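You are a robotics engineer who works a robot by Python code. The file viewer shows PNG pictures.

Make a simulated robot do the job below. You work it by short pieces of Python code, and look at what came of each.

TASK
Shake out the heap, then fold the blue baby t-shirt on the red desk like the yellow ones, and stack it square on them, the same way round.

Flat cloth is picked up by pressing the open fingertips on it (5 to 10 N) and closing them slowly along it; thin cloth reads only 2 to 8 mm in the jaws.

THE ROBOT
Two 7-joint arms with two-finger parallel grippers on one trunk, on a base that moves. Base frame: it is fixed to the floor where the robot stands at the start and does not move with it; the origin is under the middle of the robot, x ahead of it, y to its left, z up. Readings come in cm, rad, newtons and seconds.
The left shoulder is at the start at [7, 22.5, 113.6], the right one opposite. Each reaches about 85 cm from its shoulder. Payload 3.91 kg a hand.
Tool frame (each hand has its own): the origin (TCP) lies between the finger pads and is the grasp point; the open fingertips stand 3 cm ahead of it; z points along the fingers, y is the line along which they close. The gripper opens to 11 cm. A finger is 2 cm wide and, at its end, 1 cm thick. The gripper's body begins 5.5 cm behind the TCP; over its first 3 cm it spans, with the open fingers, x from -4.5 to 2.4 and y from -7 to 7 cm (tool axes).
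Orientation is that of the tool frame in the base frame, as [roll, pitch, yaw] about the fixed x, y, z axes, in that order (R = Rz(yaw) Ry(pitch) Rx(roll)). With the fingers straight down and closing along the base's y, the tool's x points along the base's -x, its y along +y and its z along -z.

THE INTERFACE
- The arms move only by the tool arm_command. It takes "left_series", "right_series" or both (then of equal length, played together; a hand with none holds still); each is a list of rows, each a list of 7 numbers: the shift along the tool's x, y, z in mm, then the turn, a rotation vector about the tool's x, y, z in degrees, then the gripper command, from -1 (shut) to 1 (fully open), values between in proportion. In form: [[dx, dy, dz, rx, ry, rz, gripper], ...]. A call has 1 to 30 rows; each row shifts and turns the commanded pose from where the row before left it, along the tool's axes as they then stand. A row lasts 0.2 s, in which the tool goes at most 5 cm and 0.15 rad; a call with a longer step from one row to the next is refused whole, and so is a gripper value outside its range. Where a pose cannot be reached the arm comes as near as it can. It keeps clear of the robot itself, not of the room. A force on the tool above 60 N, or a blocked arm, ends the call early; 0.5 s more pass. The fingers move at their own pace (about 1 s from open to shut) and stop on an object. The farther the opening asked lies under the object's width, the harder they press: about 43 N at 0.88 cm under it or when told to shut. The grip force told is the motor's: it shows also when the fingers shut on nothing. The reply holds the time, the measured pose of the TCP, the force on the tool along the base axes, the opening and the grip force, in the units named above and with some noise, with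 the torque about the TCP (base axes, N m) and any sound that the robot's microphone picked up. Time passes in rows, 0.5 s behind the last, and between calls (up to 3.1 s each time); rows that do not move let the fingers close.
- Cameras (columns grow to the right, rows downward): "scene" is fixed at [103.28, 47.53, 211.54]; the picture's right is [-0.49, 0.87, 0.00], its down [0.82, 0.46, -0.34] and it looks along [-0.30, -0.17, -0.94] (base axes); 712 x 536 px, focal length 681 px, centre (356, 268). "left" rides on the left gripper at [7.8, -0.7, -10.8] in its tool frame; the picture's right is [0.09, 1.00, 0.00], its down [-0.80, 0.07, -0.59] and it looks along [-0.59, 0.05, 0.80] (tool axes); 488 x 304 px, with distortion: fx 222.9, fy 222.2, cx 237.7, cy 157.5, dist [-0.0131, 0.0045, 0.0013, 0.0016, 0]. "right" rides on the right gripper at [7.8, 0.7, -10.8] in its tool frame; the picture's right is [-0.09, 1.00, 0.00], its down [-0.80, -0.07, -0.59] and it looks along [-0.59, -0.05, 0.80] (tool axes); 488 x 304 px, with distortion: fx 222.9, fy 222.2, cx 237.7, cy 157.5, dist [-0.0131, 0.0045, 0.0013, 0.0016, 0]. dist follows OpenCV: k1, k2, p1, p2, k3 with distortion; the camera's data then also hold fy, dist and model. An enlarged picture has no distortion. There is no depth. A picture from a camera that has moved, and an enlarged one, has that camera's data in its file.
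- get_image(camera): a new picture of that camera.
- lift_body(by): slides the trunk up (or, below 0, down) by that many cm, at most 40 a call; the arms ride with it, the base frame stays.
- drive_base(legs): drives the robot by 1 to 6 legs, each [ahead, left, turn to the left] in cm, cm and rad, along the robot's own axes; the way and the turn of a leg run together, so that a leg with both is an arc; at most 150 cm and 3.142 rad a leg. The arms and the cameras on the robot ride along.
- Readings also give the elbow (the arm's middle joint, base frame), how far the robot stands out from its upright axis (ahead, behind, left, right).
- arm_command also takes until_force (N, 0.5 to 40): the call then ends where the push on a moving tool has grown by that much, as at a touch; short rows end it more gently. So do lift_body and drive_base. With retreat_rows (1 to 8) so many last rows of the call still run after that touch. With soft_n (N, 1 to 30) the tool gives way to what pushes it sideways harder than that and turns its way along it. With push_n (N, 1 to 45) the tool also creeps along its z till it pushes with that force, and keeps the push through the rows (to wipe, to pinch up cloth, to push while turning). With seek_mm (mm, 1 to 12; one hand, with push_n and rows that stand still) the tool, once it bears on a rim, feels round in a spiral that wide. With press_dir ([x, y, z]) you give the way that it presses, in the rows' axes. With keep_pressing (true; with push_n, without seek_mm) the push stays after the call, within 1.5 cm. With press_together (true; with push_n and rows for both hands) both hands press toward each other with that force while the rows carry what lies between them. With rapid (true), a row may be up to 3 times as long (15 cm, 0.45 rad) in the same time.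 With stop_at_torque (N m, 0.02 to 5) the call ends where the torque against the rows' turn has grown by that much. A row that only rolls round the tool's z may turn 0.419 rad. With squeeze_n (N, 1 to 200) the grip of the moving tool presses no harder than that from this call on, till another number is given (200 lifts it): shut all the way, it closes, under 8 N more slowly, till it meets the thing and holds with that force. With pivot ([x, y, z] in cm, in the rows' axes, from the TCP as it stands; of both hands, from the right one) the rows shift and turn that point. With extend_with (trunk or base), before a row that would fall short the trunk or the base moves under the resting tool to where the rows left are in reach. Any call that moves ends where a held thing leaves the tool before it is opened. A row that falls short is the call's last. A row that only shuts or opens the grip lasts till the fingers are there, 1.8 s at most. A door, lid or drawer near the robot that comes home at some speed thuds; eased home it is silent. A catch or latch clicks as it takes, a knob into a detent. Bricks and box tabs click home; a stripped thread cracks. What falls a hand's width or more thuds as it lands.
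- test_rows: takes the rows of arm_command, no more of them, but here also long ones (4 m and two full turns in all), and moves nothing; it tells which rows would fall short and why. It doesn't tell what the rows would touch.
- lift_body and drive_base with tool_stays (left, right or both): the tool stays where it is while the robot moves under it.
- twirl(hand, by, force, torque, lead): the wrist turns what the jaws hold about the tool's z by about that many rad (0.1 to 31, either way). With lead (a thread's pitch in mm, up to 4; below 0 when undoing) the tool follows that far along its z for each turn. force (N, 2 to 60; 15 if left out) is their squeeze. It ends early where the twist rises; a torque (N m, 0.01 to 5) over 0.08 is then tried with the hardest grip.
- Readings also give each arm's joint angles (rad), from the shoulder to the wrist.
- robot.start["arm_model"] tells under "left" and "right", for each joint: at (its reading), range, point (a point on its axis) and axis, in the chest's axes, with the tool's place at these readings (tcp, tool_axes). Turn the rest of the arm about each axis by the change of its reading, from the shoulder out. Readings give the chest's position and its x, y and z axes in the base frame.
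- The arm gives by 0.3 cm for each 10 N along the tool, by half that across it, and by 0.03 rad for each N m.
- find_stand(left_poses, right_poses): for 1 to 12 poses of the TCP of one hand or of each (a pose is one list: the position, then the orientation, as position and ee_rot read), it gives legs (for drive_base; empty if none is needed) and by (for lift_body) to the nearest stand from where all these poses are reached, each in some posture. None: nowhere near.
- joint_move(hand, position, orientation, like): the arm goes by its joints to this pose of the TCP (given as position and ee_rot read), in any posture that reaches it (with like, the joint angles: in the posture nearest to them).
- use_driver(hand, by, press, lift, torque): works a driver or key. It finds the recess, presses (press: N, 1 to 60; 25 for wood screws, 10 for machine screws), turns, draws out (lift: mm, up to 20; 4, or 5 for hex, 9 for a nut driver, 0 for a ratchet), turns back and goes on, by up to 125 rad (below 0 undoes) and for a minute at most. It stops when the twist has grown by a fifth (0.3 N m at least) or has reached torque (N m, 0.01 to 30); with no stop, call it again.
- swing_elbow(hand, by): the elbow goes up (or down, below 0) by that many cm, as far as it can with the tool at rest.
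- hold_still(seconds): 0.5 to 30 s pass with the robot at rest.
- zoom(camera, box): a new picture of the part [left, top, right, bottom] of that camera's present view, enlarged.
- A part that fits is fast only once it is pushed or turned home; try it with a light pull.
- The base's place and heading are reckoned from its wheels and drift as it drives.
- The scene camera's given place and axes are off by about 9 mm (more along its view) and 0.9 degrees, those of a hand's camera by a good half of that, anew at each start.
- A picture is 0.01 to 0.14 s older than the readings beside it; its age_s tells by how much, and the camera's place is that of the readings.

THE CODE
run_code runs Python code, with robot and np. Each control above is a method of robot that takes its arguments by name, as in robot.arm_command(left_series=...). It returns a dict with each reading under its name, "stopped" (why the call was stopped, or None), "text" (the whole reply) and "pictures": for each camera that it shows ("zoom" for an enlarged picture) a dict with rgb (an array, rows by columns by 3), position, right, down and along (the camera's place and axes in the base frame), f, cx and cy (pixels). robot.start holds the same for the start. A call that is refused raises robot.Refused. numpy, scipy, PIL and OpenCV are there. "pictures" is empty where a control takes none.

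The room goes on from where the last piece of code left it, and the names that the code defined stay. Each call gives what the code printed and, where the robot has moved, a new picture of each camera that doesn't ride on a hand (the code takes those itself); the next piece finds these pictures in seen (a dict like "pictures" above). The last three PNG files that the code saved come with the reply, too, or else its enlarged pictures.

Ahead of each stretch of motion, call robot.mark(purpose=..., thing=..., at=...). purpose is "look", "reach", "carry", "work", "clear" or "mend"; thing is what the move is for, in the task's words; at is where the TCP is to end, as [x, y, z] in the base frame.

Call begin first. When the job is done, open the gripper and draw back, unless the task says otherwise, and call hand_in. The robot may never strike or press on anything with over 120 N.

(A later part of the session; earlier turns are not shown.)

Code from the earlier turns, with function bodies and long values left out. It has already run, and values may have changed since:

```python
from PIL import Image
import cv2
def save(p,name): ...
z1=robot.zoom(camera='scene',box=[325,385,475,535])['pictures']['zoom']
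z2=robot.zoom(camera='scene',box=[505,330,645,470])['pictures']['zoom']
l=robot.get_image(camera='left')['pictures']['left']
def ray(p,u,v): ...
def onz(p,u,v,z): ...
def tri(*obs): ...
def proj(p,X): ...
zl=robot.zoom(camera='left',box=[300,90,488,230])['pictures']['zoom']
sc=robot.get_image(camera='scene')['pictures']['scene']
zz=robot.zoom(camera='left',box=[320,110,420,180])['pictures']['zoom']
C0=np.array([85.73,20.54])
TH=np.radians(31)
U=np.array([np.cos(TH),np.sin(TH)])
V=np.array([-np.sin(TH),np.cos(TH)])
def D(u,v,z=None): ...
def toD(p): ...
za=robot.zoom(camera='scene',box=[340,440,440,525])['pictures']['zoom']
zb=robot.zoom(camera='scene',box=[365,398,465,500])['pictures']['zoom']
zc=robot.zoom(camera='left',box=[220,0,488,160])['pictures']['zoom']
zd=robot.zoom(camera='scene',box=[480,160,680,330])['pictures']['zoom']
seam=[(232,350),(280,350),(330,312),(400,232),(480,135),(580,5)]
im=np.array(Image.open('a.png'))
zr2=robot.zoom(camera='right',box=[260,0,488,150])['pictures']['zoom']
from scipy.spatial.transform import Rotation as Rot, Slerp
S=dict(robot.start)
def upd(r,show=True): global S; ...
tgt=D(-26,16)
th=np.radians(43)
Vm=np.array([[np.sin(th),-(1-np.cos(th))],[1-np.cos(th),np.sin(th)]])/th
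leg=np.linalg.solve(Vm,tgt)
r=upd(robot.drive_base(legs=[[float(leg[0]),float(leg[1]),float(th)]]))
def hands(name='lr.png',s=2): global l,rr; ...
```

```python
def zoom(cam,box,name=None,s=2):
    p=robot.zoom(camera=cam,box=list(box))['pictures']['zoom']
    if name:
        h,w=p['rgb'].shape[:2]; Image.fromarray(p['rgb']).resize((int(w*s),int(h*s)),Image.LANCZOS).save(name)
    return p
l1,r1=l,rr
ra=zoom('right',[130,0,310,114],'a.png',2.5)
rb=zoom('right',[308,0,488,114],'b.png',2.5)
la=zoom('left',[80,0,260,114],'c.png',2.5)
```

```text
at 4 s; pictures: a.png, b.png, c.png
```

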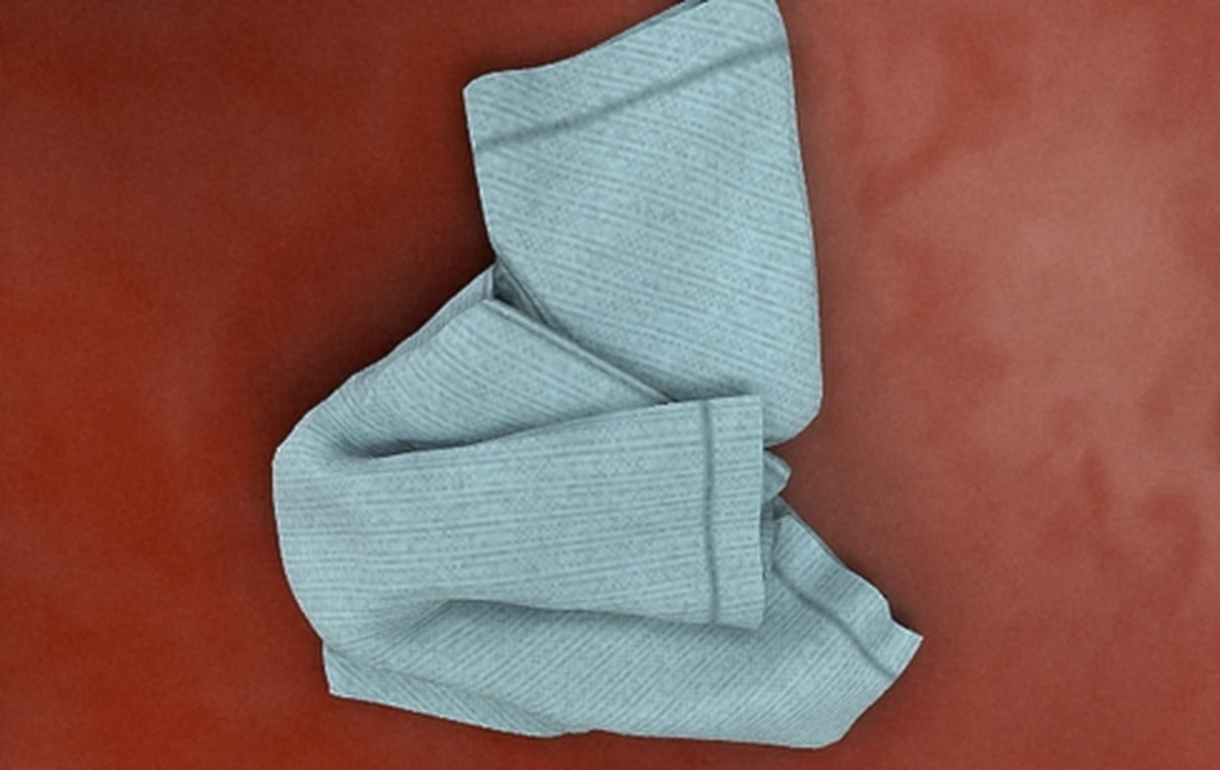

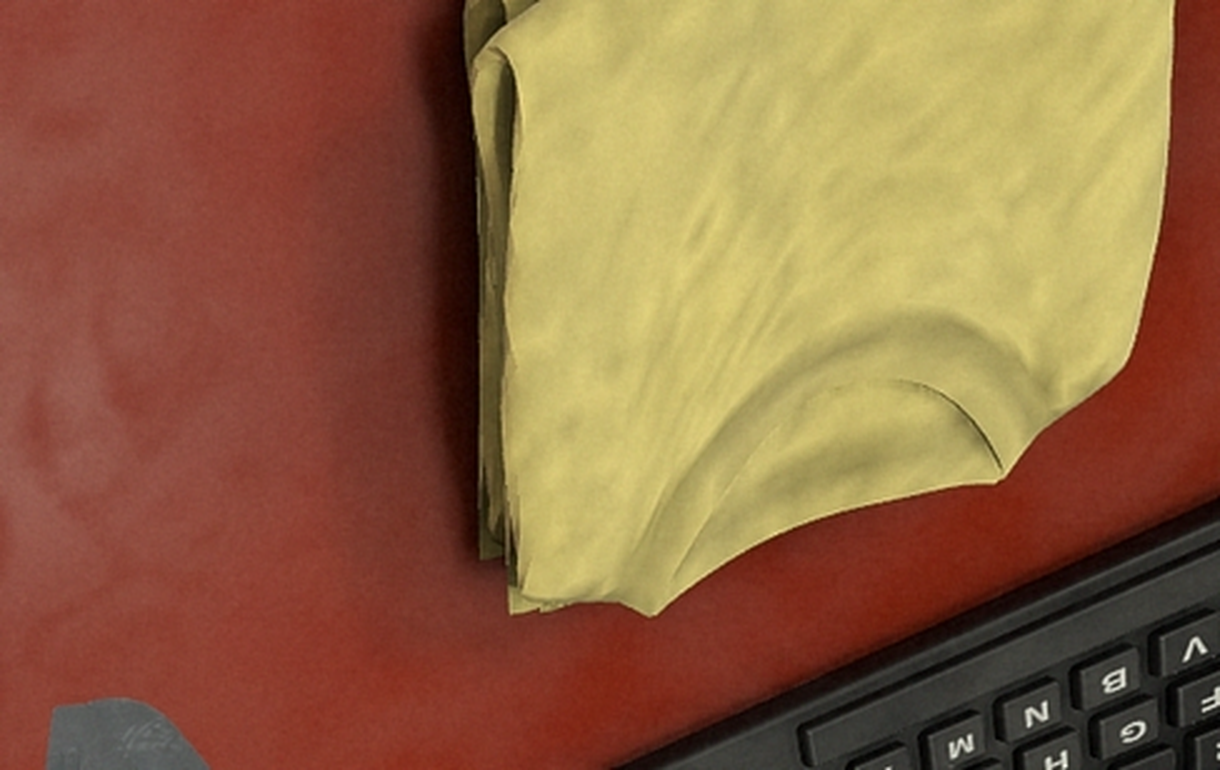

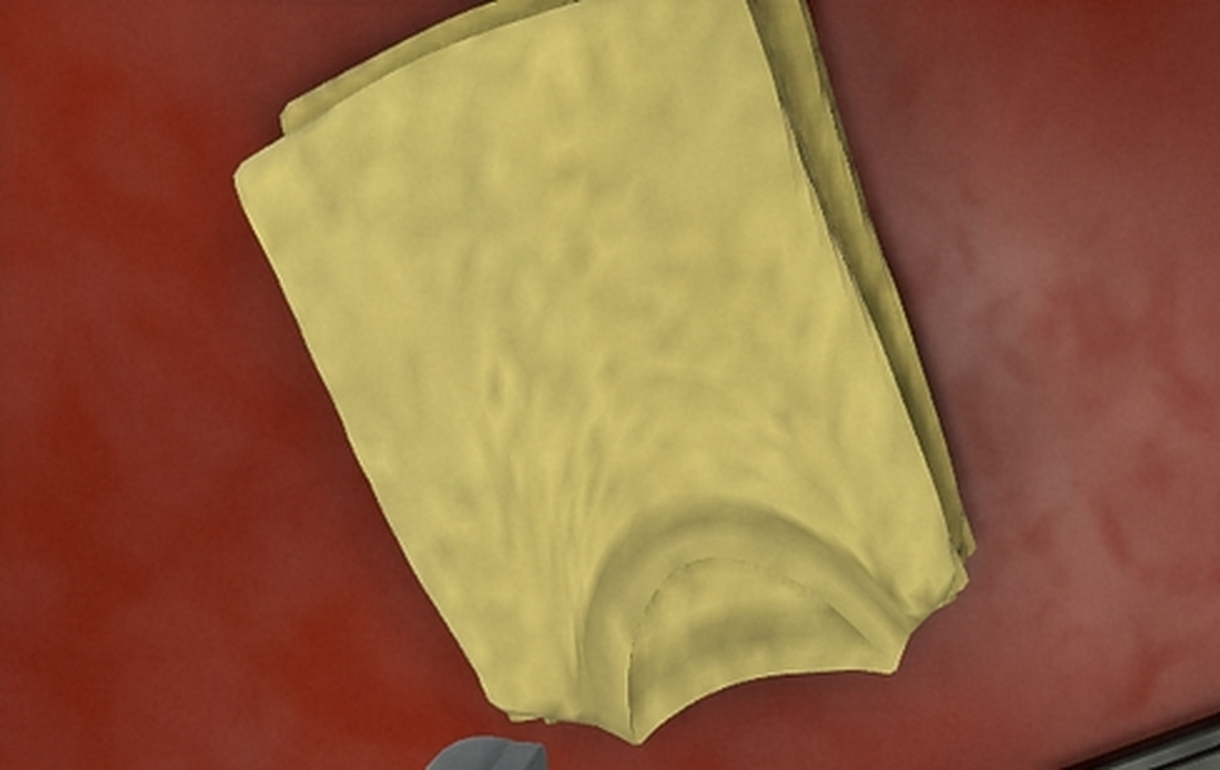

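```python
from scipy.optimize import least_squares
def Rm(e): return Rot.from_euler('xyz',e).as_matrix()
k=2.5
OBS={ # name: list of (camkind, picture, u, v)
 'n1':[('s',z2,433,467),('r',rb,654/k,615/k),('l',la,637/k,744/k)],
 'n2':[('s',z2,562,357),('r',rb,1000/k,482/k),('l',la,895/k,672/k),('l0',zz,945/k,632/k)],
 'hemc':[('s',z2,352,485),('r',rb,511/k,613/k),('l',la,511/k,719/k)],
 'B':[('s',z1,547,366),('r',ra,922/k,638/k),('l',l1,47,91.5)],
 'p2':[('s',z1,425,234),('r',ra,760/k,396/k)],
 'p2b':[('s',z1,448,367),('r',ra,760/k,628/k)],
 'sl1':[('s',z1,249,135),('r',ra,464/k,92/k)],
 'sl2':[('s',z1,190,477),('r',ra,331/k,693/k)],
 'kb':[('s',sc,698.5,397),('l',l1,290.5,96),('l0',zl,432,69)],
 'st1':[('s',z1,259,153),('r',ra,474/k,148/k)],
}
for n,o in OBS.items():
    print(n,[ (np.round(toD(t[0]),1),t[1]) for t in [tri(*[(p,u,v) for c,p,u,v in o if c!='l0'])]], [np.round(toD(tri((o[1][1],o[1][2],o[1][3]),(o[2][1],o[2][2],o[2][3]))[0]),1)] if len(o)>2 and o[2][0]=='l' else '')
sg=zoom('scene',[365,380,505,485],'a.png',2)
sg2=zoom('scene',[640,290,712,360],'b.png',1.5)
fr=zoom('right',[90,90,390,210],'c.png',2.5)
```

```text
n1 [(array([20.5, 60. , 83.6]), [2.43, 0.96, 1.68])] [array([21.5, 61.5, 82.8])]
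n2 [(array([15.6, 66.8, 84.2]), [2.4, 0.93, 1.72])] [array([16.6, 68.4, 83.1])]
hemc [(array([21.2, 56.2, 83. ]), [2.45, 1.01, 1.62])] [array([22.2, 57.6, 82.4])]
B [(array([26.2, 34.2, 80.4]), [2.68, 1.29, 1.48])] [array([27.2, 35.2, 80. ])]
p2 [(array([18.8, 27. , 89.5]), [1.58, 1.58])] 
p2b [(array([24.8, 27.9, 88. ]), [1.62, 1.62])] 
sl1 [(array([13.6, 18.7, 80.2]), [1.94, 1.94])] 
sl2 [(array([30.2, 15.4, 82.2]), [1.94, 1.94])] 
kb [(array([10.2, 80.9, 83.3]), [1.87, 1.87])] 
st1 [(array([14.7, 19.2, 82.1]), [1.94, 1.94])]
at 4 s; pictures: a.png, b.png, c.png
```

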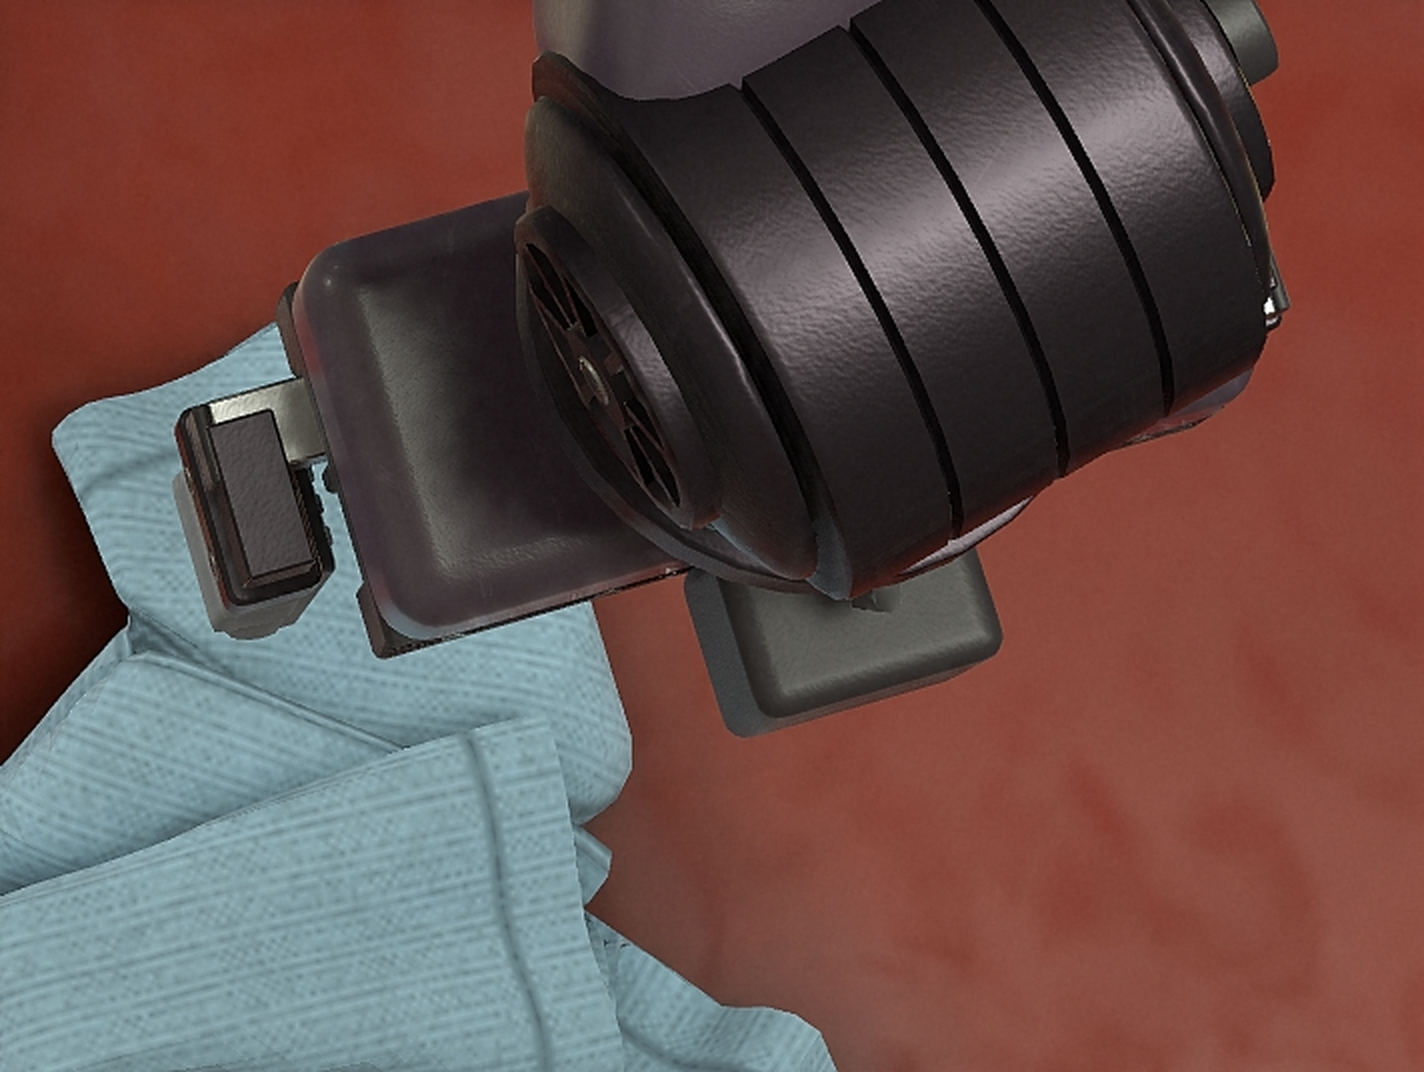

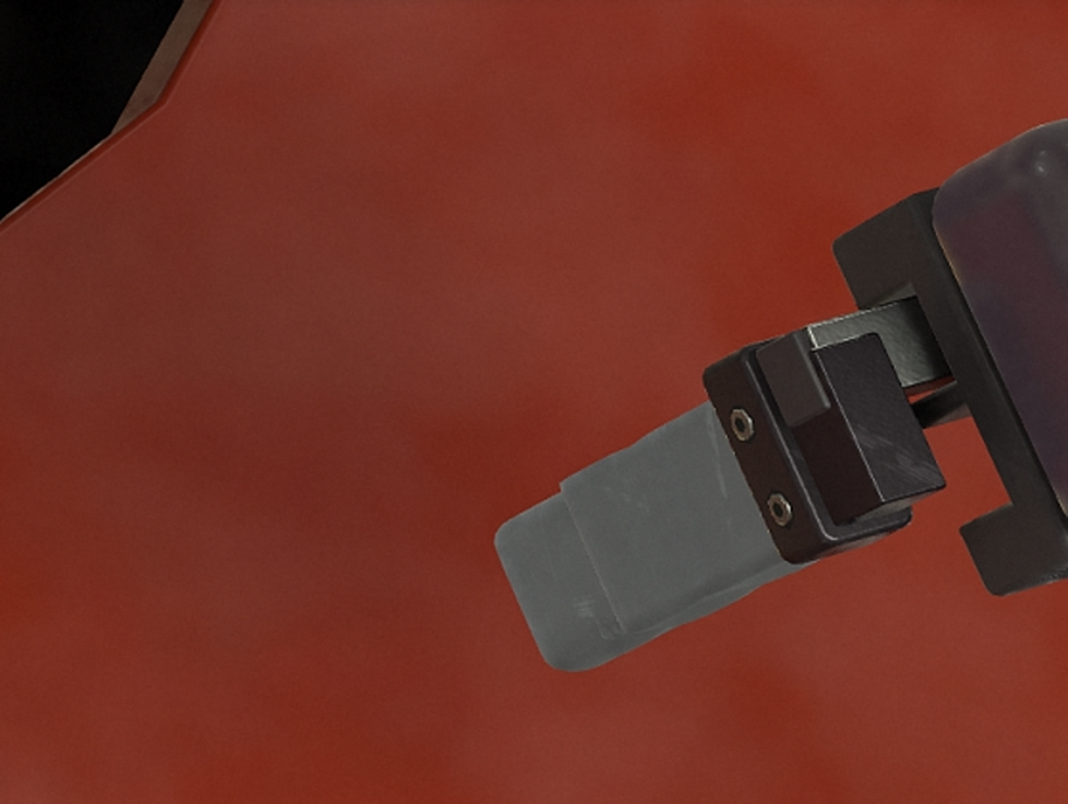

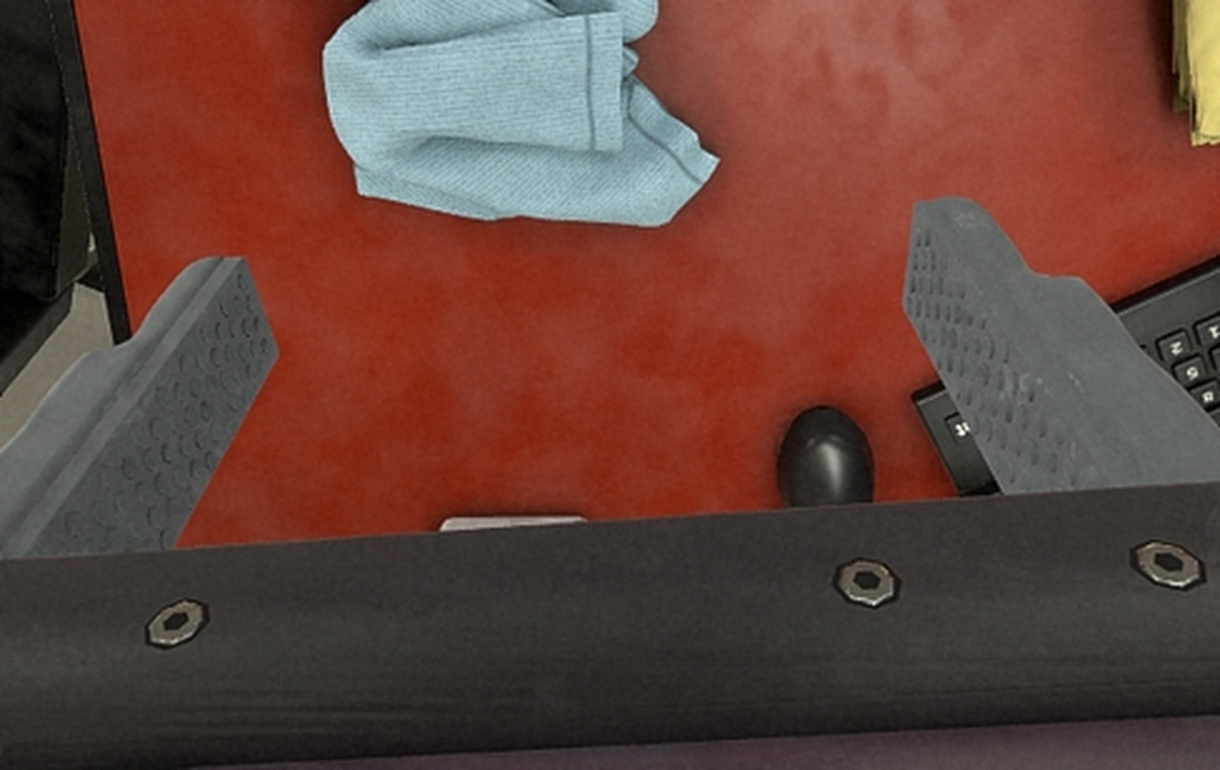

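```python
fl=zoom('left',[90,90,390,210],'c.png',2.5)
def corr(p,d):
    q=dict(p); B=np.stack([p['right'],p['down'],p['along']],1); U_,_,Vt=np.linalg.svd(B); B=U_@Vt
    q['position']=np.array(p['position'])+B@d[:3]
    B2=B@Rot.from_rotvec(np.radians(d[3:6])).as_matrix()
    q['right'],q['down'],q['along']=B2[:,0],B2[:,1],B2[:,2]; return q
def toolpt(h,x,st=None):
    st=st or S
    return np.array(st[h+'_position'])+Rm(st[h+'_ee_rot'])@np.array(x,float)
for h,p in (('right',fr),('left',fl)):
    print(h,proj(p,[toolpt(h,[sx*.9,sy*5.5,3]) for sy in (-1,1) for sx in (1,-1)])*2.5)
print(proj(sg2,[toolpt('left',[sx*1,-6.2,3]) for sx in (1,-1)])*1.5)
```

```text
right [[278.03 281.85]
 [307.6  369.08]
 [927.91 229.29]
 [915.18 323.2 ]]
left [[276.92 233.82]
 [289.81 327.41]
 [926.75 285.11]
 [897.36 372.16]]
[[773.69 693.07]
 [839.16 839.36]]
at 4 s; pictures: c.png
```

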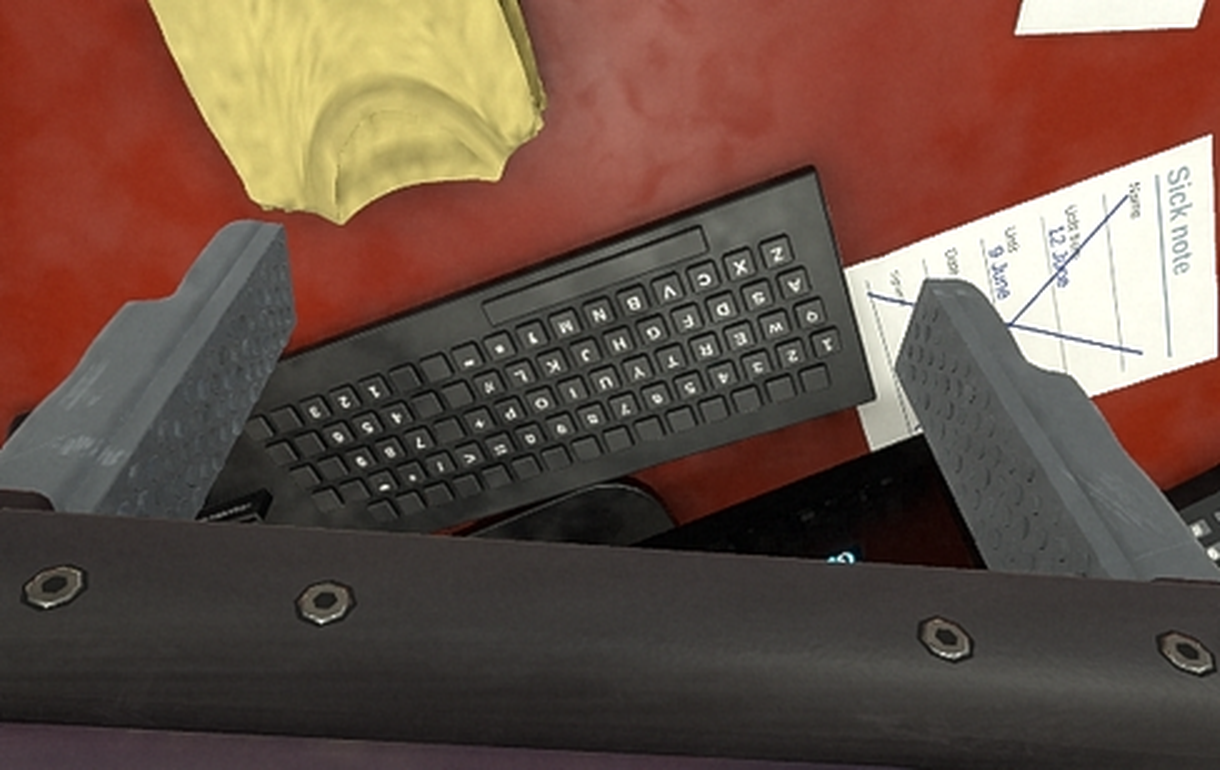

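```python
KNOWN=[] # (kind, picture, u,v, world point, sigma cm)
for (sy,sx),(u,v) in zip([(-1,1),(-1,-1),(1,1),(1,-1)],[(243,257),(279,353),(916,203),(902,305)]): KNOWN.append(('r',fr,u/k,v/k,toolpt('right',[sx*.95,sy*5.5,2.95]),0.06))
for (sy,sx),(u,v) in zip([(-1,1),(-1,-1),(1,1),(1,-1)],[(284,224),(296,323),(926,280),(894,368)]): KNOWN.append(('l',fl,u/k,v/k,toolpt('left',[sx*.95,sy*5.5,2.95]),0.06))
KNOWN.append(('s',sg2,520/1.5,600/1.5,toolpt('left',[0,-5.9,3]),0.25))
OBS['kb']=[('s',sc,698.5,397),('l',fl,814/k,167/k)]
OBS['keyM']=[('s',z2,691,517),('r',rb,961/k,746/k),('l',fl,566/k,327/k)]
CAL={'s':np.zeros(6),'l':np.zeros(6),'r':np.zeros(6)}
def rres(p,u,v,X):
    o,d=ray(p,u,v); w=X-o; return w-d*(w@d)
def bundle(show=True,zk={}):
    names=list(OBS); obs={n:[o for o in OBS[n] if o[0] in 'slr'] for n in names}
    X0=np.array([tri(*[(corr(p,CAL[c]),u,v) for c,p,u,v in obs[n]])[0] for n in names])
    def f(x):
        d={'s':x[:6],'l':x[6:12],'r':x[12:18]}; X=x[18:].reshape(-1,3); res=[]
        res+=list(d['s']/[2,2,2,1.2,1.2,1.5])+list(d['l']/[.35,.35,.35,.45,.45,.45])+list(d['r']/[.35,.35,.35,.45,.45,.45])
        for n,P in zip(names,X):
            for c,p,u,v in obs[n]: res+=list(rres(corr(p,d[c]),u,v,P)/0.1)
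            if n in zk: res.append((P[2]-zk[n][0])/zk[n][1])
        for c,p,u,v,P,s in KNOWN: res+=list(rres(corr(p,d[c]),u,v,P)/s)
        return np.array(res)
    sol=least_squares(f,np.r_[CAL['s'],CAL['l'],CAL['r'],X0.ravel()],loss='soft_l1')
    x=sol.x; CAL.update(s=x[:6],l=x[6:12],r=x[12:18]); PT=dict(zip(names,x[18:].reshape(-1,3)))
    if show:
        print(CAL,sol.cost)
        for n in names: print(n,toD(PT[n]),[round(float(np.linalg.norm(rres(corr(p,CAL[c]),u,v,PT[n]))),2) for c,p,u,v in obs[n]])
        print([round(float(np.linalg.norm(rres(corr(p,CAL[c]),u,v,P))),2) for c,p,u,v,P,s in KNOWN])
    return PT
PT=bundle()
def sD(p,u,v,z,c='s'): return toD(onz(corr(p,CAL[c]),u,v,z))
for n,(u,v) in dict(a=(381,67),b=(250,133),sh=(450,250),f=(190,477),g=(345,475),g2=(350,460)).items(): print(n,sD(z1,u,v,81))
for n,(u,v) in dict(c0=(280,361),c1=(500,355),c2=(280,535),kb1=(570,535)).items(): print(n,sD(sc,u,v,80))
print('mouse',sD(fr,822/k,408/k,81,'r'),sD(fr,780/k,470/k,81,'r'),'kbcorner',sD(fr,913/k,395/k,81,'r'),'white',sD(fr,445/k,520/k,81,'r'),sD(fr,585/k,520/k,81,'r'))
```

```text
{'s': array([ 2.41,  1.28, -0.98, -0.63,  0.31, -0.68]), 'l': array([-0.11,  0.04, -0.23, -0.4 ,  0.26, -0.17]), 'r': array([0.3 , 0.35, 0.4 , 0.08, 0.25, 0.  ])} 6.8735028849053865
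n1 [21.72 61.66 83.23] [0.06, 0.03, 0.03]
n2 [16.73 68.56 83.57] [0.03, 0.03, 0.0]
hemc [22.42 57.79 82.79] [0.08, 0.02, 0.05]
B [27.39 35.65 80.63] [0.01, 0.01, 0.01]
p2 [20.84 29.44 82.48] [0.05, 0.05]
p2b [27.39 30.45 81.91] [0.05, 0.05]
sl1 [15.32 20.63 79.34] [0.0, 0.0]
sl2 [32.44 17.19 79.73] [0.01, 0.01]
kb [11.77 83.57 81.4 ] [0.02, 0.02]
st1 [16.41 21.11 80.56] [0.01, 0.01]
keyM [24.25 74.28 82.39] [0.14, 0.03, 0.08]
[0.03, 0.01, 0.02, 0.02, 0.02, 0.01, 0.03, 0.02, 0.26]
a [12.07 27.72 81.  ]
b [15.41 20.64 81.  ]
sh [21.57 30.91 81.  ]
f [32.42 17.18 81.  ]
g [32.47 25.02 81.  ]
g2 [31.76 25.3  81.  ]
c0 [ 3.22  3.27 80.  ]
c1 [ 2.72 46.55 80.  ]
c2 [34.99  3.87 80.  ]
kb1 [35.95 56.33 80.  ]
mouse [41.52 45.41 81.  ] [46.68 44.19 81.  ] kbcorner [39.74 50.57 81.  ] white [54.34 23.1  81.  ] [52.91 32.4  81.  ]
at 4 s; pictures: none, as the robot has not moved
```

```python
C0=D(3.22,3.27); TH=np.radians(31.8)
U=np.array([np.cos(TH),np.sin(TH)]);V=np.array([-np.sin(TH),np.cos(TH)])
R0=np.diag([-1.,1,-1])
def Rz(a): return Rot.from_euler('z',a).as_matrix()
def ori(psi,lean=0,leandir=0):
    """fingers down, camera looks toward psi (desk frame); wrist leans by lean deg toward leandir"""
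    a=TH+np.radians(leandir); ax=np.array([-np.sin(a),np.cos(a),0])
    return Rot.from_rotvec(ax*np.radians(lean)).as_matrix()@Rz(TH+np.radians(psi))@R0
def tip(u,v,z,R):  # TCP pose for a fingertip place
    return (D(u,v,z)-3*R[:,2],R)
def cur(h): return (np.array(S[h+'_position'],float),Rm(S[h+'_ee_rot']))
def eul(R): return [float(x) for x in Rot.from_matrix(R).as_euler('xyz')]
def g_of(gap): return float(np.clip(gap/5.5-1,-1,1))
def torows(start,poses,gaps):
    p,R=start; rows=[]
    for (q,Q),g in zip(poses,gaps):
        rows.append([float(x) for x in list(R.T@(q-p)*10)+list(np.degrees(Rot.from_matrix(R.T@Q).as_rotvec()))]+[g_of(g)]); p,R=q,Q
    return rows
AM=robot.start['arm_model']
def fk(h,q,pts=False):
    m=AM[h]; R=np.eye(3); t=np.zeros(3); P=[]
    for i in range(7):
        a=np.array(m['axis'][i]); a=a/np.linalg.norm(a); p=np.array(m['point'][i]); P.append(R@p+t)
        Ri=Rot.from_rotvec(a*(q[i]-m['at'][i])).as_matrix(); t=R@(p-Ri@p)+t; R=R@Ri
    Cx=np.array(S['chest axes']).T; c=np.array(S['chest position'])
    pos=c+Cx@(R@np.array(m['tcp'])+t); Rt=Cx@R@np.array(m['tool_axes']).T
    return (pos,Rt,[c+Cx@p for p in P]) if pts else (pos,Rt)
def ik(h,pose,q0,w=0.05,qref=None):
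    rg=np.array(AM[h]['range']); q0=np.clip(q0,rg[:,0]+1e-3,rg[:,1]-1e-3); qr=q0 if qref is None else qref
    def f(q):
        p,R=fk(h,q); return np.r_[p-pose[0],30*Rot.from_matrix(R.T@pose[1]).as_rotvec(),w*(q-qr)]
    s=least_squares(f,q0,bounds=(rg[:,0],rg[:,1]),max_nfev=60); return s.x,np.linalg.norm(s.fun[:6])
for h in ('left','right'): print(fk(h,S[h+'_joint angles'])[0],S[h+'_position'])
print('base',toD(S['robot x, y, heading'][:2]))
for n,(u,v) in dict(a=(381,67),b=(250,133),sh=(450,250),f=(190,477),g=(345,475),g2=(350,460),e1=(200,432),e2=(310,445),e3=(270,486)).items(): print(n,sD(z1,u,v,80.3))
rng=np.random.default_rng(0)
def sols(h,pose,n=25):
    rg=np.array(AM[h]['range']); out=[]
    for i in range(n):
        q,e=ik(h,pose,rng.uniform(rg[:,0],rg[:,1]),w=0.02,qref=rg.mean(1))
        if e<0.1 and not any(np.abs(q-o).max()<0.3 for o in out): out.append(q)
    return out
for h,P in (('right',tip(11.5,22.7,80,ori(20,15,200))),('right',tip(11.5,22.7,80,ori(200,15,200))),('left',tip(28.5,18.7,80,ori(0))),('left',tip(28.5,18.7,80,ori(180)))):
    print(h); q,e=ik(h,P,np.array(S[h+'_joint angles'])); print('  near',q,e,toD(fk(h,q,True)[2][3]))
    for q in sols(h,P,10): print('  ',q,toD(fk(h,q,True)[2][3]))
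```

```text
[ 54.94  83.88 114.82] [55.05, 84.25, 114.58]
[ 87.55  53.88 115.23] [87.69, 54.24, 115.02]
base [-27.25  14.19]
a [ 9.09 24.38 80.3 ]
b [12.35 17.22 80.3 ]
sh [18.68 27.46 80.3 ]
f [29.4 13.5 80.3]
g [29.56 21.38 80.3 ]
g2 [28.85 21.67 80.3 ]
e1 [27.26 14.08 80.3 ]
e2 [28.06 19.67 80.3 ]
e3 [29.96 17.55 80.3 ]
right
  near [ 2.43 -0.28 -2.48  2.1  -0.37  0.07 -2.69] 0.00021464648875294958 [  2.22   7.49 134.12]
   [ 1.93  0.16 -2.07  2.05 -1.06 -0.14 -3.  ] [ 13.31  -2.72 123.13]
   [ 0.05  0.   -0.63  2.1  -0.29 -1.92  0.77] [-12.33  -4.43  83.72]
right
  near [ 2.14  0.01 -2.26  2.07 -0.8  -0.03  0.25] 0.0005265238466766222 [ 10.03   0.77 128.74]
   [ 0.01 -0.08 -0.55  2.1  -0.49 -1.94 -2.28] [-13.98  -2.48  83.8 ]
   [ 1.94  0.15 -2.08  2.05 -1.05 -0.13  0.14] [ 13.2   -2.58 123.41]
left
  near [-1.15  2.57  1.04  1.9  -0.83  0.18  2.7 ] 19.216237511984502 [ -4.79  57.6  123.29]
   [ 1.53 -0.27 -1.71  0.64 -1.47  0.08  2.26] [  4.77  34.46 112.29]
left
  near [-1.15  2.57  0.14  1.13 -1.47  2.01  3.  ] 63.08063817163756 [ -5.38  58.71 122.07]
   [ 1.53 -0.27 -1.71  0.64 -1.47  0.08 -0.89] [  4.77  34.43 112.29]
   [ 0.89 -0.4  -0.77  0.8   1.26 -1.96  2.46] [-0.83 29.89 97.65]
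at 4 s; pictures: none, as the robot has not moved
```

```python
def rod(a,t):
    K=np.array([[0,-a[2],a[1]],[a[2],0,-a[0]],[-a[1],a[0],0]])
    return np.eye(3)+np.sin(t)[:,None,None]*K+(1-np.cos(t))[:,None,None]*(K@K)
def bfk(h,Q,chest=None):
    m=AM[h]; n=len(Q); Cx,c=chest if chest else (np.array(S['chest axes']).T,np.array(S['chest position']))
    R=np.tile(Cx,(n,1,1)); t=np.tile(c,(n,1)).astype(float); P=[];A=[]
    for i in range(7):
        a=np.array(m['axis'][i]); a=a/np.linalg.norm(a); p=np.array(m['point'][i]); w=R@p+t; P.append(w); A.append(R@a)
        R=R@rod(a,Q[:,i]-m['at'][i]); t=w-R@p
    return R@np.array(m['tcp'])+t, R@np.array(m['tool_axes']).T, np.stack(P,1), np.stack(A,1)
def bik(h,pos,Rt,Q,chest=None,it=60,center=0.0):
    rg=np.array(AM[h]['range']); Q=Q.copy(); mid=rg.mean(1); half=(rg[:,1]-rg[:,0])/2
    for k_ in range(it):
        p,R,P,A=bfk(h,Q,chest)
        e=np.concatenate([pos-p,25*Rot.from_matrix(Rt@R.transpose(0,2,1)).as_rotvec()],1)
        J=np.concatenate([np.cross(A,p[:,None]-P),25*A],2).transpose(0,2,1)
        Ji=J.transpose(0,2,1)@np.linalg.inv(J@J.transpose(0,2,1)+2*np.eye(6))
        dq=(Ji@e[...,None])[...,0]
        if center and k_<it-10:
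            x=(Q-mid)/half; g=-center*x**5/half; dq+=g-(Ji@(J@g[...,None]))[...,0]
        dq*=np.minimum(1,0.4/np.abs(dq).max(1,keepdims=True).clip(1e-9)); Q=np.clip(Q+dq,rg[:,0],rg[:,1])
    p,R,P,A=bfk(h,Q,chest)
    e=np.concatenate([pos-p,25*Rot.from_matrix(Rt@R.transpose(0,2,1)).as_rotvec()],1)
    return Q,np.linalg.norm(e,axis=1),P
def chest_at(z=None):
    c=np.array(S['chest position'],float)
    if z: c[2]=z
    return (np.array(S['chest axes']).T,c)
def family(h,pose,z=None,n=150):
    rg=np.array(AM[h]['range']); Q=rng.uniform(rg[:,0],rg[:,1],(n,7))
    Q,e,P=bik(h,pose[0],pose[1],Q,chest_at(z)); ok=e<0.1
    return Q[ok],P[ok]
for zc_ in (113.6,122,130,138):
    print('chest',zc_)
    for h in ('left','right'):
        rg=np.array(AM[h]['range'])
        for (u,v,z) in ((5,10,80),(5,35,80),(20,22,80),(29,18,80),(32,30,80),(20,22,112)):
            Q,P=family(h,tip(u,v,z,ori(15)),zc_,80)
            ok=P[:,3,2]>97; Q,P=Q[ok],P[ok]
            if len(Q)==0: print('  ',h,u,v,z,'none'); continue
            mg=np.minimum(Q-rg[:,0],rg[:,1]-Q)[:,:6].min(1); i=mg.argmax()
            print('  ',h,u,v,z,'margin %.2f'%mg[i],Q[i],toD(P[i,3]).round(0),'elbz %.0f-%.0f'%(P[:,3,2].min(),P[:,3,2].max()))
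```

```text
chest 113.6
   left 5 10 80 margin 0.16 [ 1.97 -0.24 -1.99  1.8  -0.99  0.26 -2.64] [  3.  35. 124.] elbz 113-131
   left 5 35 80 none
   left 20 22 80 margin 0.24 [ 1.75  0.06 -1.95  1.44 -1.23  0.23  2.99] [  4.  44. 118.] elbz 112-129
   left 29 18 80 margin 0.07 [ 1.71 -0.33 -2.17  0.77 -1.19  0.55  2.77] [  4.  33. 116.] elbz 113-119
   left 32 30 80 margin 0.21 [ 1.67 -0.12 -2.12  0.72 -1.26  0.48  2.49] [  5.  39. 116.] elbz 98-116
   left 20 22 112 margin 0.16 [ 2.75 -0.13 -2.41  1.41 -0.64  1.29 -3.  ] [-12.  35. 140.] elbz 137-140
   right 5 10 80 margin 0.15 [ 2.07  0.47 -2.24  2.37 -0.97  0.03 -3.  ] [ 12. -13. 126.] elbz 126-135
   right 5 35 80 margin 0.19 [ 1.74 -0.21 -1.86  1.53 -1.25  0.17 -3.  ] [ 11.   8. 118.] elbz 118-119
   right 20 22 80 margin 0.20 [ 1.73  0.25 -1.92  1.57 -1.26  0.16  2.85] [ 15.  -5. 118.] elbz 113-130
   right 29 18 80 margin 0.38 [ 1.84  0.22 -2.18  1.34 -1.09  0.38  2.66] [ 14.  -5. 120.] elbz 112-120
   right 32 30 80 margin 0.08 [ 1.04 -0.32 -0.01  0.57 -1.17 -1.74  1.41] [  8.   9. 101.] elbz 97-114
   right 20 22 112 margin 0.04 [ 2.56  0.06 -2.13  1.36 -1.43  1.04  2.62] [  2.  -2. 138.] elbz 138-142
chest 122
   left 5 10 80 margin 0.07 [ 1.33 -0.14 -1.78  1.58 -1.4  -0.24 -2.95] [  4.  38. 115.] elbz 113-130
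   left 5 35 80 margin 0.02 [ 1.18  0.72 -1.58  2.   -1.45 -0.37  2.87] [ -8.  60. 113.] elbz 112-113
   left 20 22 80 margin 0.39 [ 1.64 -0.02 -2.11  1.34 -1.05  0.18  2.99] [  5.  42. 123.] elbz 98-130
   left 29 18 80 margin 0.05 [ 0.77 -0.36 -0.32  0.76 -0.8  -1.6   1.31] [ -2.  32. 103.] elbz 101-103
   left 32 30 80 margin 0.25 [ 1.   -0.16 -0.32  0.49 -1.16 -1.37  1.5 ] [  1.  38. 108.] elbz 101-122
   left 20 22 112 margin 0.24 [ 2.59 -0.08 -2.32  1.54 -0.73  1.04 -3.  ] [ -8.  38. 147.] elbz 141-147
   right 5 10 80 margin 0.04 [ 1.98  0.22 -2.53  2.23 -0.65 -0.12 -3.  ] [ 13.  -5. 132.] elbz 112-133
   right 5 35 80 margin 0.11 [ 1.64 -0.29 -2.07  1.43 -1.06  0.13 -3.  ] [ 10.  10. 123.] elbz 123-128
   right 20 22 80 margin 0.39 [ 1.63  0.17 -2.08  1.47 -1.07  0.11  2.84] [ 15.  -3. 123.] elbz 113-126
   right 29 18 80 margin 0.25 [ 1.71  0.14 -2.32  1.24 -0.91  0.35  2.7 ] [ 15.  -2. 125.] elbz 98-128
   right 32 30 80 margin 0.15 [ 0.99 -0.25 -0.3   0.47 -0.9  -1.42  1.23] [  8.   7. 108.] elbz 103-117
   right 20 22 112 margin 0.28 [ 2.45  0.15 -2.13  1.58 -1.18  0.86  2.89] [  5.  -4. 144.] elbz 141-149
chest 130
   left 5 10 80 margin 0.33 [ 0.06 -0.08 -0.99  1.58  0.07 -1.67  0.95] [-21.  34. 100.] elbz 100-129
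   left 5 35 80 margin 0.44 [ 1.36  0.59 -2.06  1.85 -1.03 -0.33  2.82] [ -4.  58. 124.] elbz 100-130
   left 20 22 80 margin 0.37 [ 1.35 -0.03 -2.    1.1  -1.09 -0.01  2.78] [  4.  42. 123.] elbz 102-127
   left 29 18 80 margin 0.06 [ 0.81 -0.34 -0.48  0.5  -0.55 -1.32  1.14] [ -2.  32. 112.] elbz 110-118
   left 32 30 80 margin 0.22 [ 0.94 -0.18 -0.42  0.36 -0.71 -1.21  1.1 ] [  0.  37. 114.] elbz 110-121
   left 20 22 112 margin 0.28 [ 2.41 -0.06 -2.28  1.59 -0.78  0.82 -3.  ] [ -4.  39. 151.] elbz 143-154
   right 5 10 80 margin 0.38 [ 1.27  0.58 -2.02  1.98 -1.09 -0.47  2.87] [ 12. -15. 121.] elbz 101-127
   right 5 35 80 margin 0.20 [ 0.17 -0.2  -0.88  1.37  0.03 -1.64  0.83] [-11.   3. 102.] elbz 102-121
   right 20 22 80 margin 0.39 [ 1.36  0.15 -1.99  1.26 -1.08 -0.06  2.67] [ 14.  -2. 123.] elbz 101-128
   right 29 18 80 margin 0.45 [ 1.4   0.13 -2.1   0.97 -1.01  0.16  2.46] [ 14.  -2. 124.] elbz 104-128
   right 32 30 80 margin 0.09 [ 0.93 -0.31 -0.32  0.31 -0.27 -1.26  0.65] [  6.   9. 115.] elbz 114-118
   right 20 22 112 margin 0.39 [ 2.32  0.16 -2.17  1.68 -1.04  0.69  3.  ] [  8.  -4. 150.] elbz 143-155
chest 138
   left 5 10 80 margin 0.32 [ 0.14 -0.08 -0.94  1.3  -0.51 -1.42  1.48] [-19.  35. 109.] elbz 108-129
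   left 5 35 80 margin 0.56 [-0.11  0.17 -0.26  1.61 -0.91 -1.4   1.22] [-27.  42. 108.] elbz 108-134
   left 20 22 80 margin 0.34 [ 0.79 -0.06 -1.13  0.71 -1.11 -0.8   1.99] [ -3.  39. 118.] elbz 111-129
   left 29 18 80 none
   left 32 30 80 none
   left 20 22 112 margin 0.27 [ 2.23 -0.07 -2.3   1.59 -0.78  0.64 -3.  ] [ -0.  40. 155.] elbz 144-158
   right 5 10 80 margin 0.63 [-0.23  0.25 -0.39  1.75 -0.81 -1.38  1.2 ] [-18. -14. 109.] elbz 109-131
   right 5 35 80 margin 0.21 [ 0.42 -0.19 -0.96  0.97 -0.86 -1.26  1.75] [ -4.   4. 112.] elbz 110-126
   right 20 22 80 margin 0.47 [ 1.16  0.07 -1.98  0.97 -0.99 -0.11  2.49] [ 12.  -0. 125.] elbz 110-129
   right 29 18 80 margin 0.44 [ 0.82  0.04 -0.82  0.52 -1.   -0.85  1.44] [  7.  -1. 119.] elbz 112-129
   right 32 30 80 none
   right 20 22 112 margin 0.05 [ 2.38 -0.03 -2.51  1.75 -0.51  0.65 -3.  ] [  6.   1. 158.] elbz 144-159
at 4 s; pictures: none, as the robot has not moved
```

```python
def best(h,pose,z=None,q7=None,n=200):
    rg=np.array(AM[h]['range']); Q,P=family(h,pose,z,n); ok=(P[:,3,2]>100)&(Q[:,2]<-1.2)&(Q[:,1]<1.5)
    if q7 is not None: ok&=np.abs(Q[:,6]-q7)<1.5
    Q,P=Q[ok],P[ok]; mg=np.minimum(Q-rg[:,0],rg[:,1]-Q).min(1); i=mg.argmax(); return Q[i],P[i],mg[i]
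for nm,h,P_,q7 in (('Lnear20','left',tip(11.3,22.5,80,ori(15,15,195)),-2.8),('Lnear200','left',tip(11.3,22.5,80,ori(195,15,195)),0),('Rfar','right',tip(28.8,18.5,80,ori(180)),0),
   ('Lhi','left',tip(15,38,116,ori(105)),None),('Rhi','right',tip(15,9,116,ori(90)),None),('Lend','left',tip(5,38,81,ori(105)),None),('Rend','right',tip(8,8,81,ori(90)),None)):
    try:
        q,P,m=best(h,P_,127,q7); print(nm,q,'m %.2f'%m,[toD(P[i]).round(0) for i in (3,4,5)])
        if nm.startswith('Lnear'):
            q,P,m=best(h,tip(9,27,97,P_[1]),127,q7)
            q0=np.array(S['left_joint angles']); Q=q0+np.linspace(0,1,9)[:,None]*(q-q0)
            p,R,PP,A=bfk('left',Q,chest_at(127)); print(np.array([np.r_[toD(a),toD(b)] for a,b in zip(p,PP[:,3])]).round(0))
    except Exception as e: print(nm,'none',e)
```

```text
Lnear20 [ 1.72 -0.12 -2.38  1.78 -0.81 -0.26 -2.83] m 0.17 [array([  5.,  39., 130.]), array([  6.,  20., 109.]), array([  6.,  21., 101.])]
[[  4.  67. 128. -24.  55. 151.]
 [ -2.  72. 122. -32.  61. 145.]
 [ -1.  70. 112. -34.  65. 137.]
 [  5.  60. 106. -31.  67. 128.]
 [ 12.  47. 104. -23.  67. 124.]
 [ 14.  33. 106. -14.  65. 124.]
 [ 11.  23. 106.  -6.  61. 130.]
 [  8.  20. 102.  -2.  53. 138.]
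 [  8.  27. 100.  -3.  44. 146.]]
Lnear200 [ 1.5   0.08 -2.14  1.75 -1.05 -0.43  0.12] m 0.42 [array([  4.,  45., 124.]), array([  7.,  21., 109.]), array([  6.,  21., 101.])]
[[  4.  67. 128. -24.  55. 151.]
 [ -2.  72. 122. -31.  60. 146.]
 [ -2.  70. 112. -34.  64. 137.]
 [  4.  61. 105. -32.  67. 129.]
 [ 10.  49. 103. -24.  68. 124.]
 [ 13.  35. 104. -15.  66. 124.]
 [ 11.  25. 104.  -7.  62. 128.]
 [  8.  22. 102.  -2.  55. 136.]
 [  8.  27. 100.  -2.  46. 144.]]
Rfar [ 1.48  0.15 -2.11  1.06 -1.04  0.18 -0.37] m 0.43 [array([ 15.,  -2., 123.]), array([ 28.,  19., 109.]), array([ 29.,  19., 102.])]
Lhi [ 2.53  0.45 -2.24  1.81 -1.22  0.78 -1.9 ] m 0.25 [array([-11.,  53., 149.]), array([ 11.,  35., 143.]), array([ 15.,  38., 138.])]
Rhi [ 2.66  0.56 -2.22  2.07 -1.17  0.78  1.59] m 0.29 [array([  1., -18., 150.]), array([ 10.,   9., 143.]), array([ 15.,   9., 138.])]
Lend [ 1.6   0.65 -2.23  1.97 -0.97 -0.21 -1.85] m 0.34 [array([ -5.,  60., 127.]), array([  6.,  39., 110.]), array([  5.,  38., 103.])]
Rend [ 1.46  0.66 -2.08  2.05 -1.08 -0.34  1.56] m 0.38 [array([ 13., -17., 123.]), array([ 10.,   8., 110.]), array([  8.,   8., 103.])]
at 4 s; pictures: none, as the robot has not moved
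```

```python
from scipy.interpolate import PchipInterpolator
# hand state: fingertip u,v,z, psi, lean toward u, lean toward v (deg), gap
def pose_of(x):
    R=ori(x[3],np.hypot(x[4],x[5]),np.degrees(np.arctan2(x[5],x[4]))); return tip(x[0],x[1],x[2],R)
PSI={'left':13.,'right':373.}; GAP={'left':11.,'right':11.}
def state(h):
    p,R=cur(h); t=toD(p+3*R[:,2]); w=-R[:,2]; lean=np.degrees(np.arccos(np.clip(w[2],-1,1))); d=np.arctan2(w[:2]@V,w[:2]@U)
    Rl=ori(0,lean,np.degrees(d))@ori(0).T; M=Rl.T@R@ori(0).T; psi=np.degrees(np.arctan2(M[1,0],M[0,0]))
    psi+=360*np.round((PSI[h]-psi)/360)
    return np.array([*t,psi,lean*np.cos(d),lean*np.sin(d),GAP[h]])
def plan(keys,vmax=3.5,wmax=0.135,ease=2.0,n=None):
    """keys: hand -> list of states (equal length); one smooth path from the present state"""
    K={h:np.vstack([state(h)]+[np.array(x,float) for x in ks]) for h,ks in keys.items()}
    def seglen(X):
        Ps=[pose_of(x) for x in X]
        return np.array([max(np.linalg.norm(a[0]-b[0])/vmax,np.linalg.norm(Rot.from_matrix(a[1].T@b[1]).as_rotvec())/wmax) for a,b in zip(Ps[:-1],Ps[1:])])
    L=np.max([np.maximum(np.linalg.norm(np.diff(X[:,:3],axis=0),axis=1)/vmax,np.radians(np.linalg.norm(np.diff(X[:,3:6],axis=0),axis=1))/wmax) for X in K.values()],0).clip(0.05)
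    t=np.r_[0,np.cumsum(L)]; F={h:PchipInterpolator(t,X) for h,X in K.items()}
    tt=np.linspace(0,t[-1],200); c=np.r_[0,np.cumsum(np.max([seglen(f(tt)) for f in F.values()],0)+1e-6)]
    N=n or int(np.ceil(c[-1]+ease)); 
    w=np.minimum(1,np.minimum(np.arange(N)+1,N-np.arange(N))/(ease+1)); s=np.cumsum(w)/w.sum()*c[-1]
    ts=np.interp(s,c,tt)
    return {h:F[h](ts) for h in K}
def rows_of(PL): return {h+'_series':torows(cur(h),[pose_of(x) for x in X],X[:,6]) for h,X in PL.items()}
def test(PL):
    a=rows_of(PL); n=len(next(iter(a.values())))
    if n>30:
        idx=np.unique(np.linspace(0,n-1,30).round().astype(int)); a=rows_of({h:X[idx] for h,X in PL.items()})
    print(n,'rows:',robot.test_rows(**a)['text'])
def run(PL,show=True,**kw):
    n=len(next(iter(PL.values()))); A=rows_of(PL)
    for i in range(0,n,30):
        r=robot.arm_command(**{k_:v[i:i+30] for k_,v in A.items()},**kw)
        for h,X in PL.items(): PSI[h]=X[min(i+29,n-1),3]; GAP[h]=X[min(i+29,n-1),6]
        upd(r,False)
        if r['stopped']: break
    if show: rep(r)
    return r
def rep(r):
    print('t',r['time'],'stopped:',r['stopped'],'chest z',S['chest position'][2],r.get('sound',''))
    for h in ('left','right'): print(' ',h,state(h)[:6],'gap',S[h+'_finger_gap'],'gf',S[h+'_grip_force'],'F',S[h+'_wrist_force'],'q',np.array(S[h+'_joint angles']))
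def mark(purpose,x,thing='blue baby t-shirt'): robot.mark(purpose=purpose,thing=thing,at=[round(float(a),1) for a in pose_of(x)[0]])
Rpre=[28.9,18.6,87,180,0,0,4.2]
mark('reach',Rpre)
r=robot.lift_body(by=13.4); upd(r,False); rep(r)
PL=plan({'right':[Rpre]},wmax=0.14); test(PL)
```

```text
t 6.4 stopped: None chest z 126.99 
  left [  4.21  67.09 124.95  12.92   0.15   0.13] gap 11.0 gf 0.0 F [-0.8, 0.4, -1.0] q [-0.14  2.55  0.1   1.54 -1.47  0.96  1.72]
  right [ 16.11  24.38 125.34 372.98   0.12   0.24] gap 11.0 gf 0.0 F [0.1, -0.9, 1.0] q [ 2.88 -0.04 -2.43  1.63 -0.48  1.26 -2.9 ]
27 rows: every row is in reach
at 6 s; pictures: scene
```

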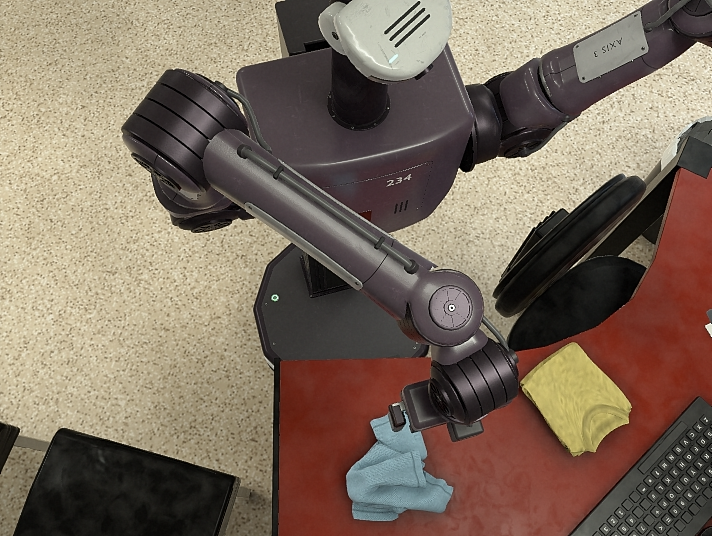

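```python
r=run(PL)
hands()
```

```text
t 12.8 stopped: None chest z 126.92 
  left [  4.19  67.07 125.02  12.98   0.15   0.13] gap 11.0 gf 0.1 F [-1.6, 2.2, -1.7] q [-0.13  2.55  0.1   1.54 -1.47  0.97  1.72]
  right [ 28.92  18.54  87.28 180.    -0.11   0.02] gap 4.2 gf 0.0 F [-1.4, -0.4, 0.5] q [ 1.69  0.21 -2.14  1.26 -1.07  0.27 -0.26]
at 13 s; pictures: scene, lr.png
```

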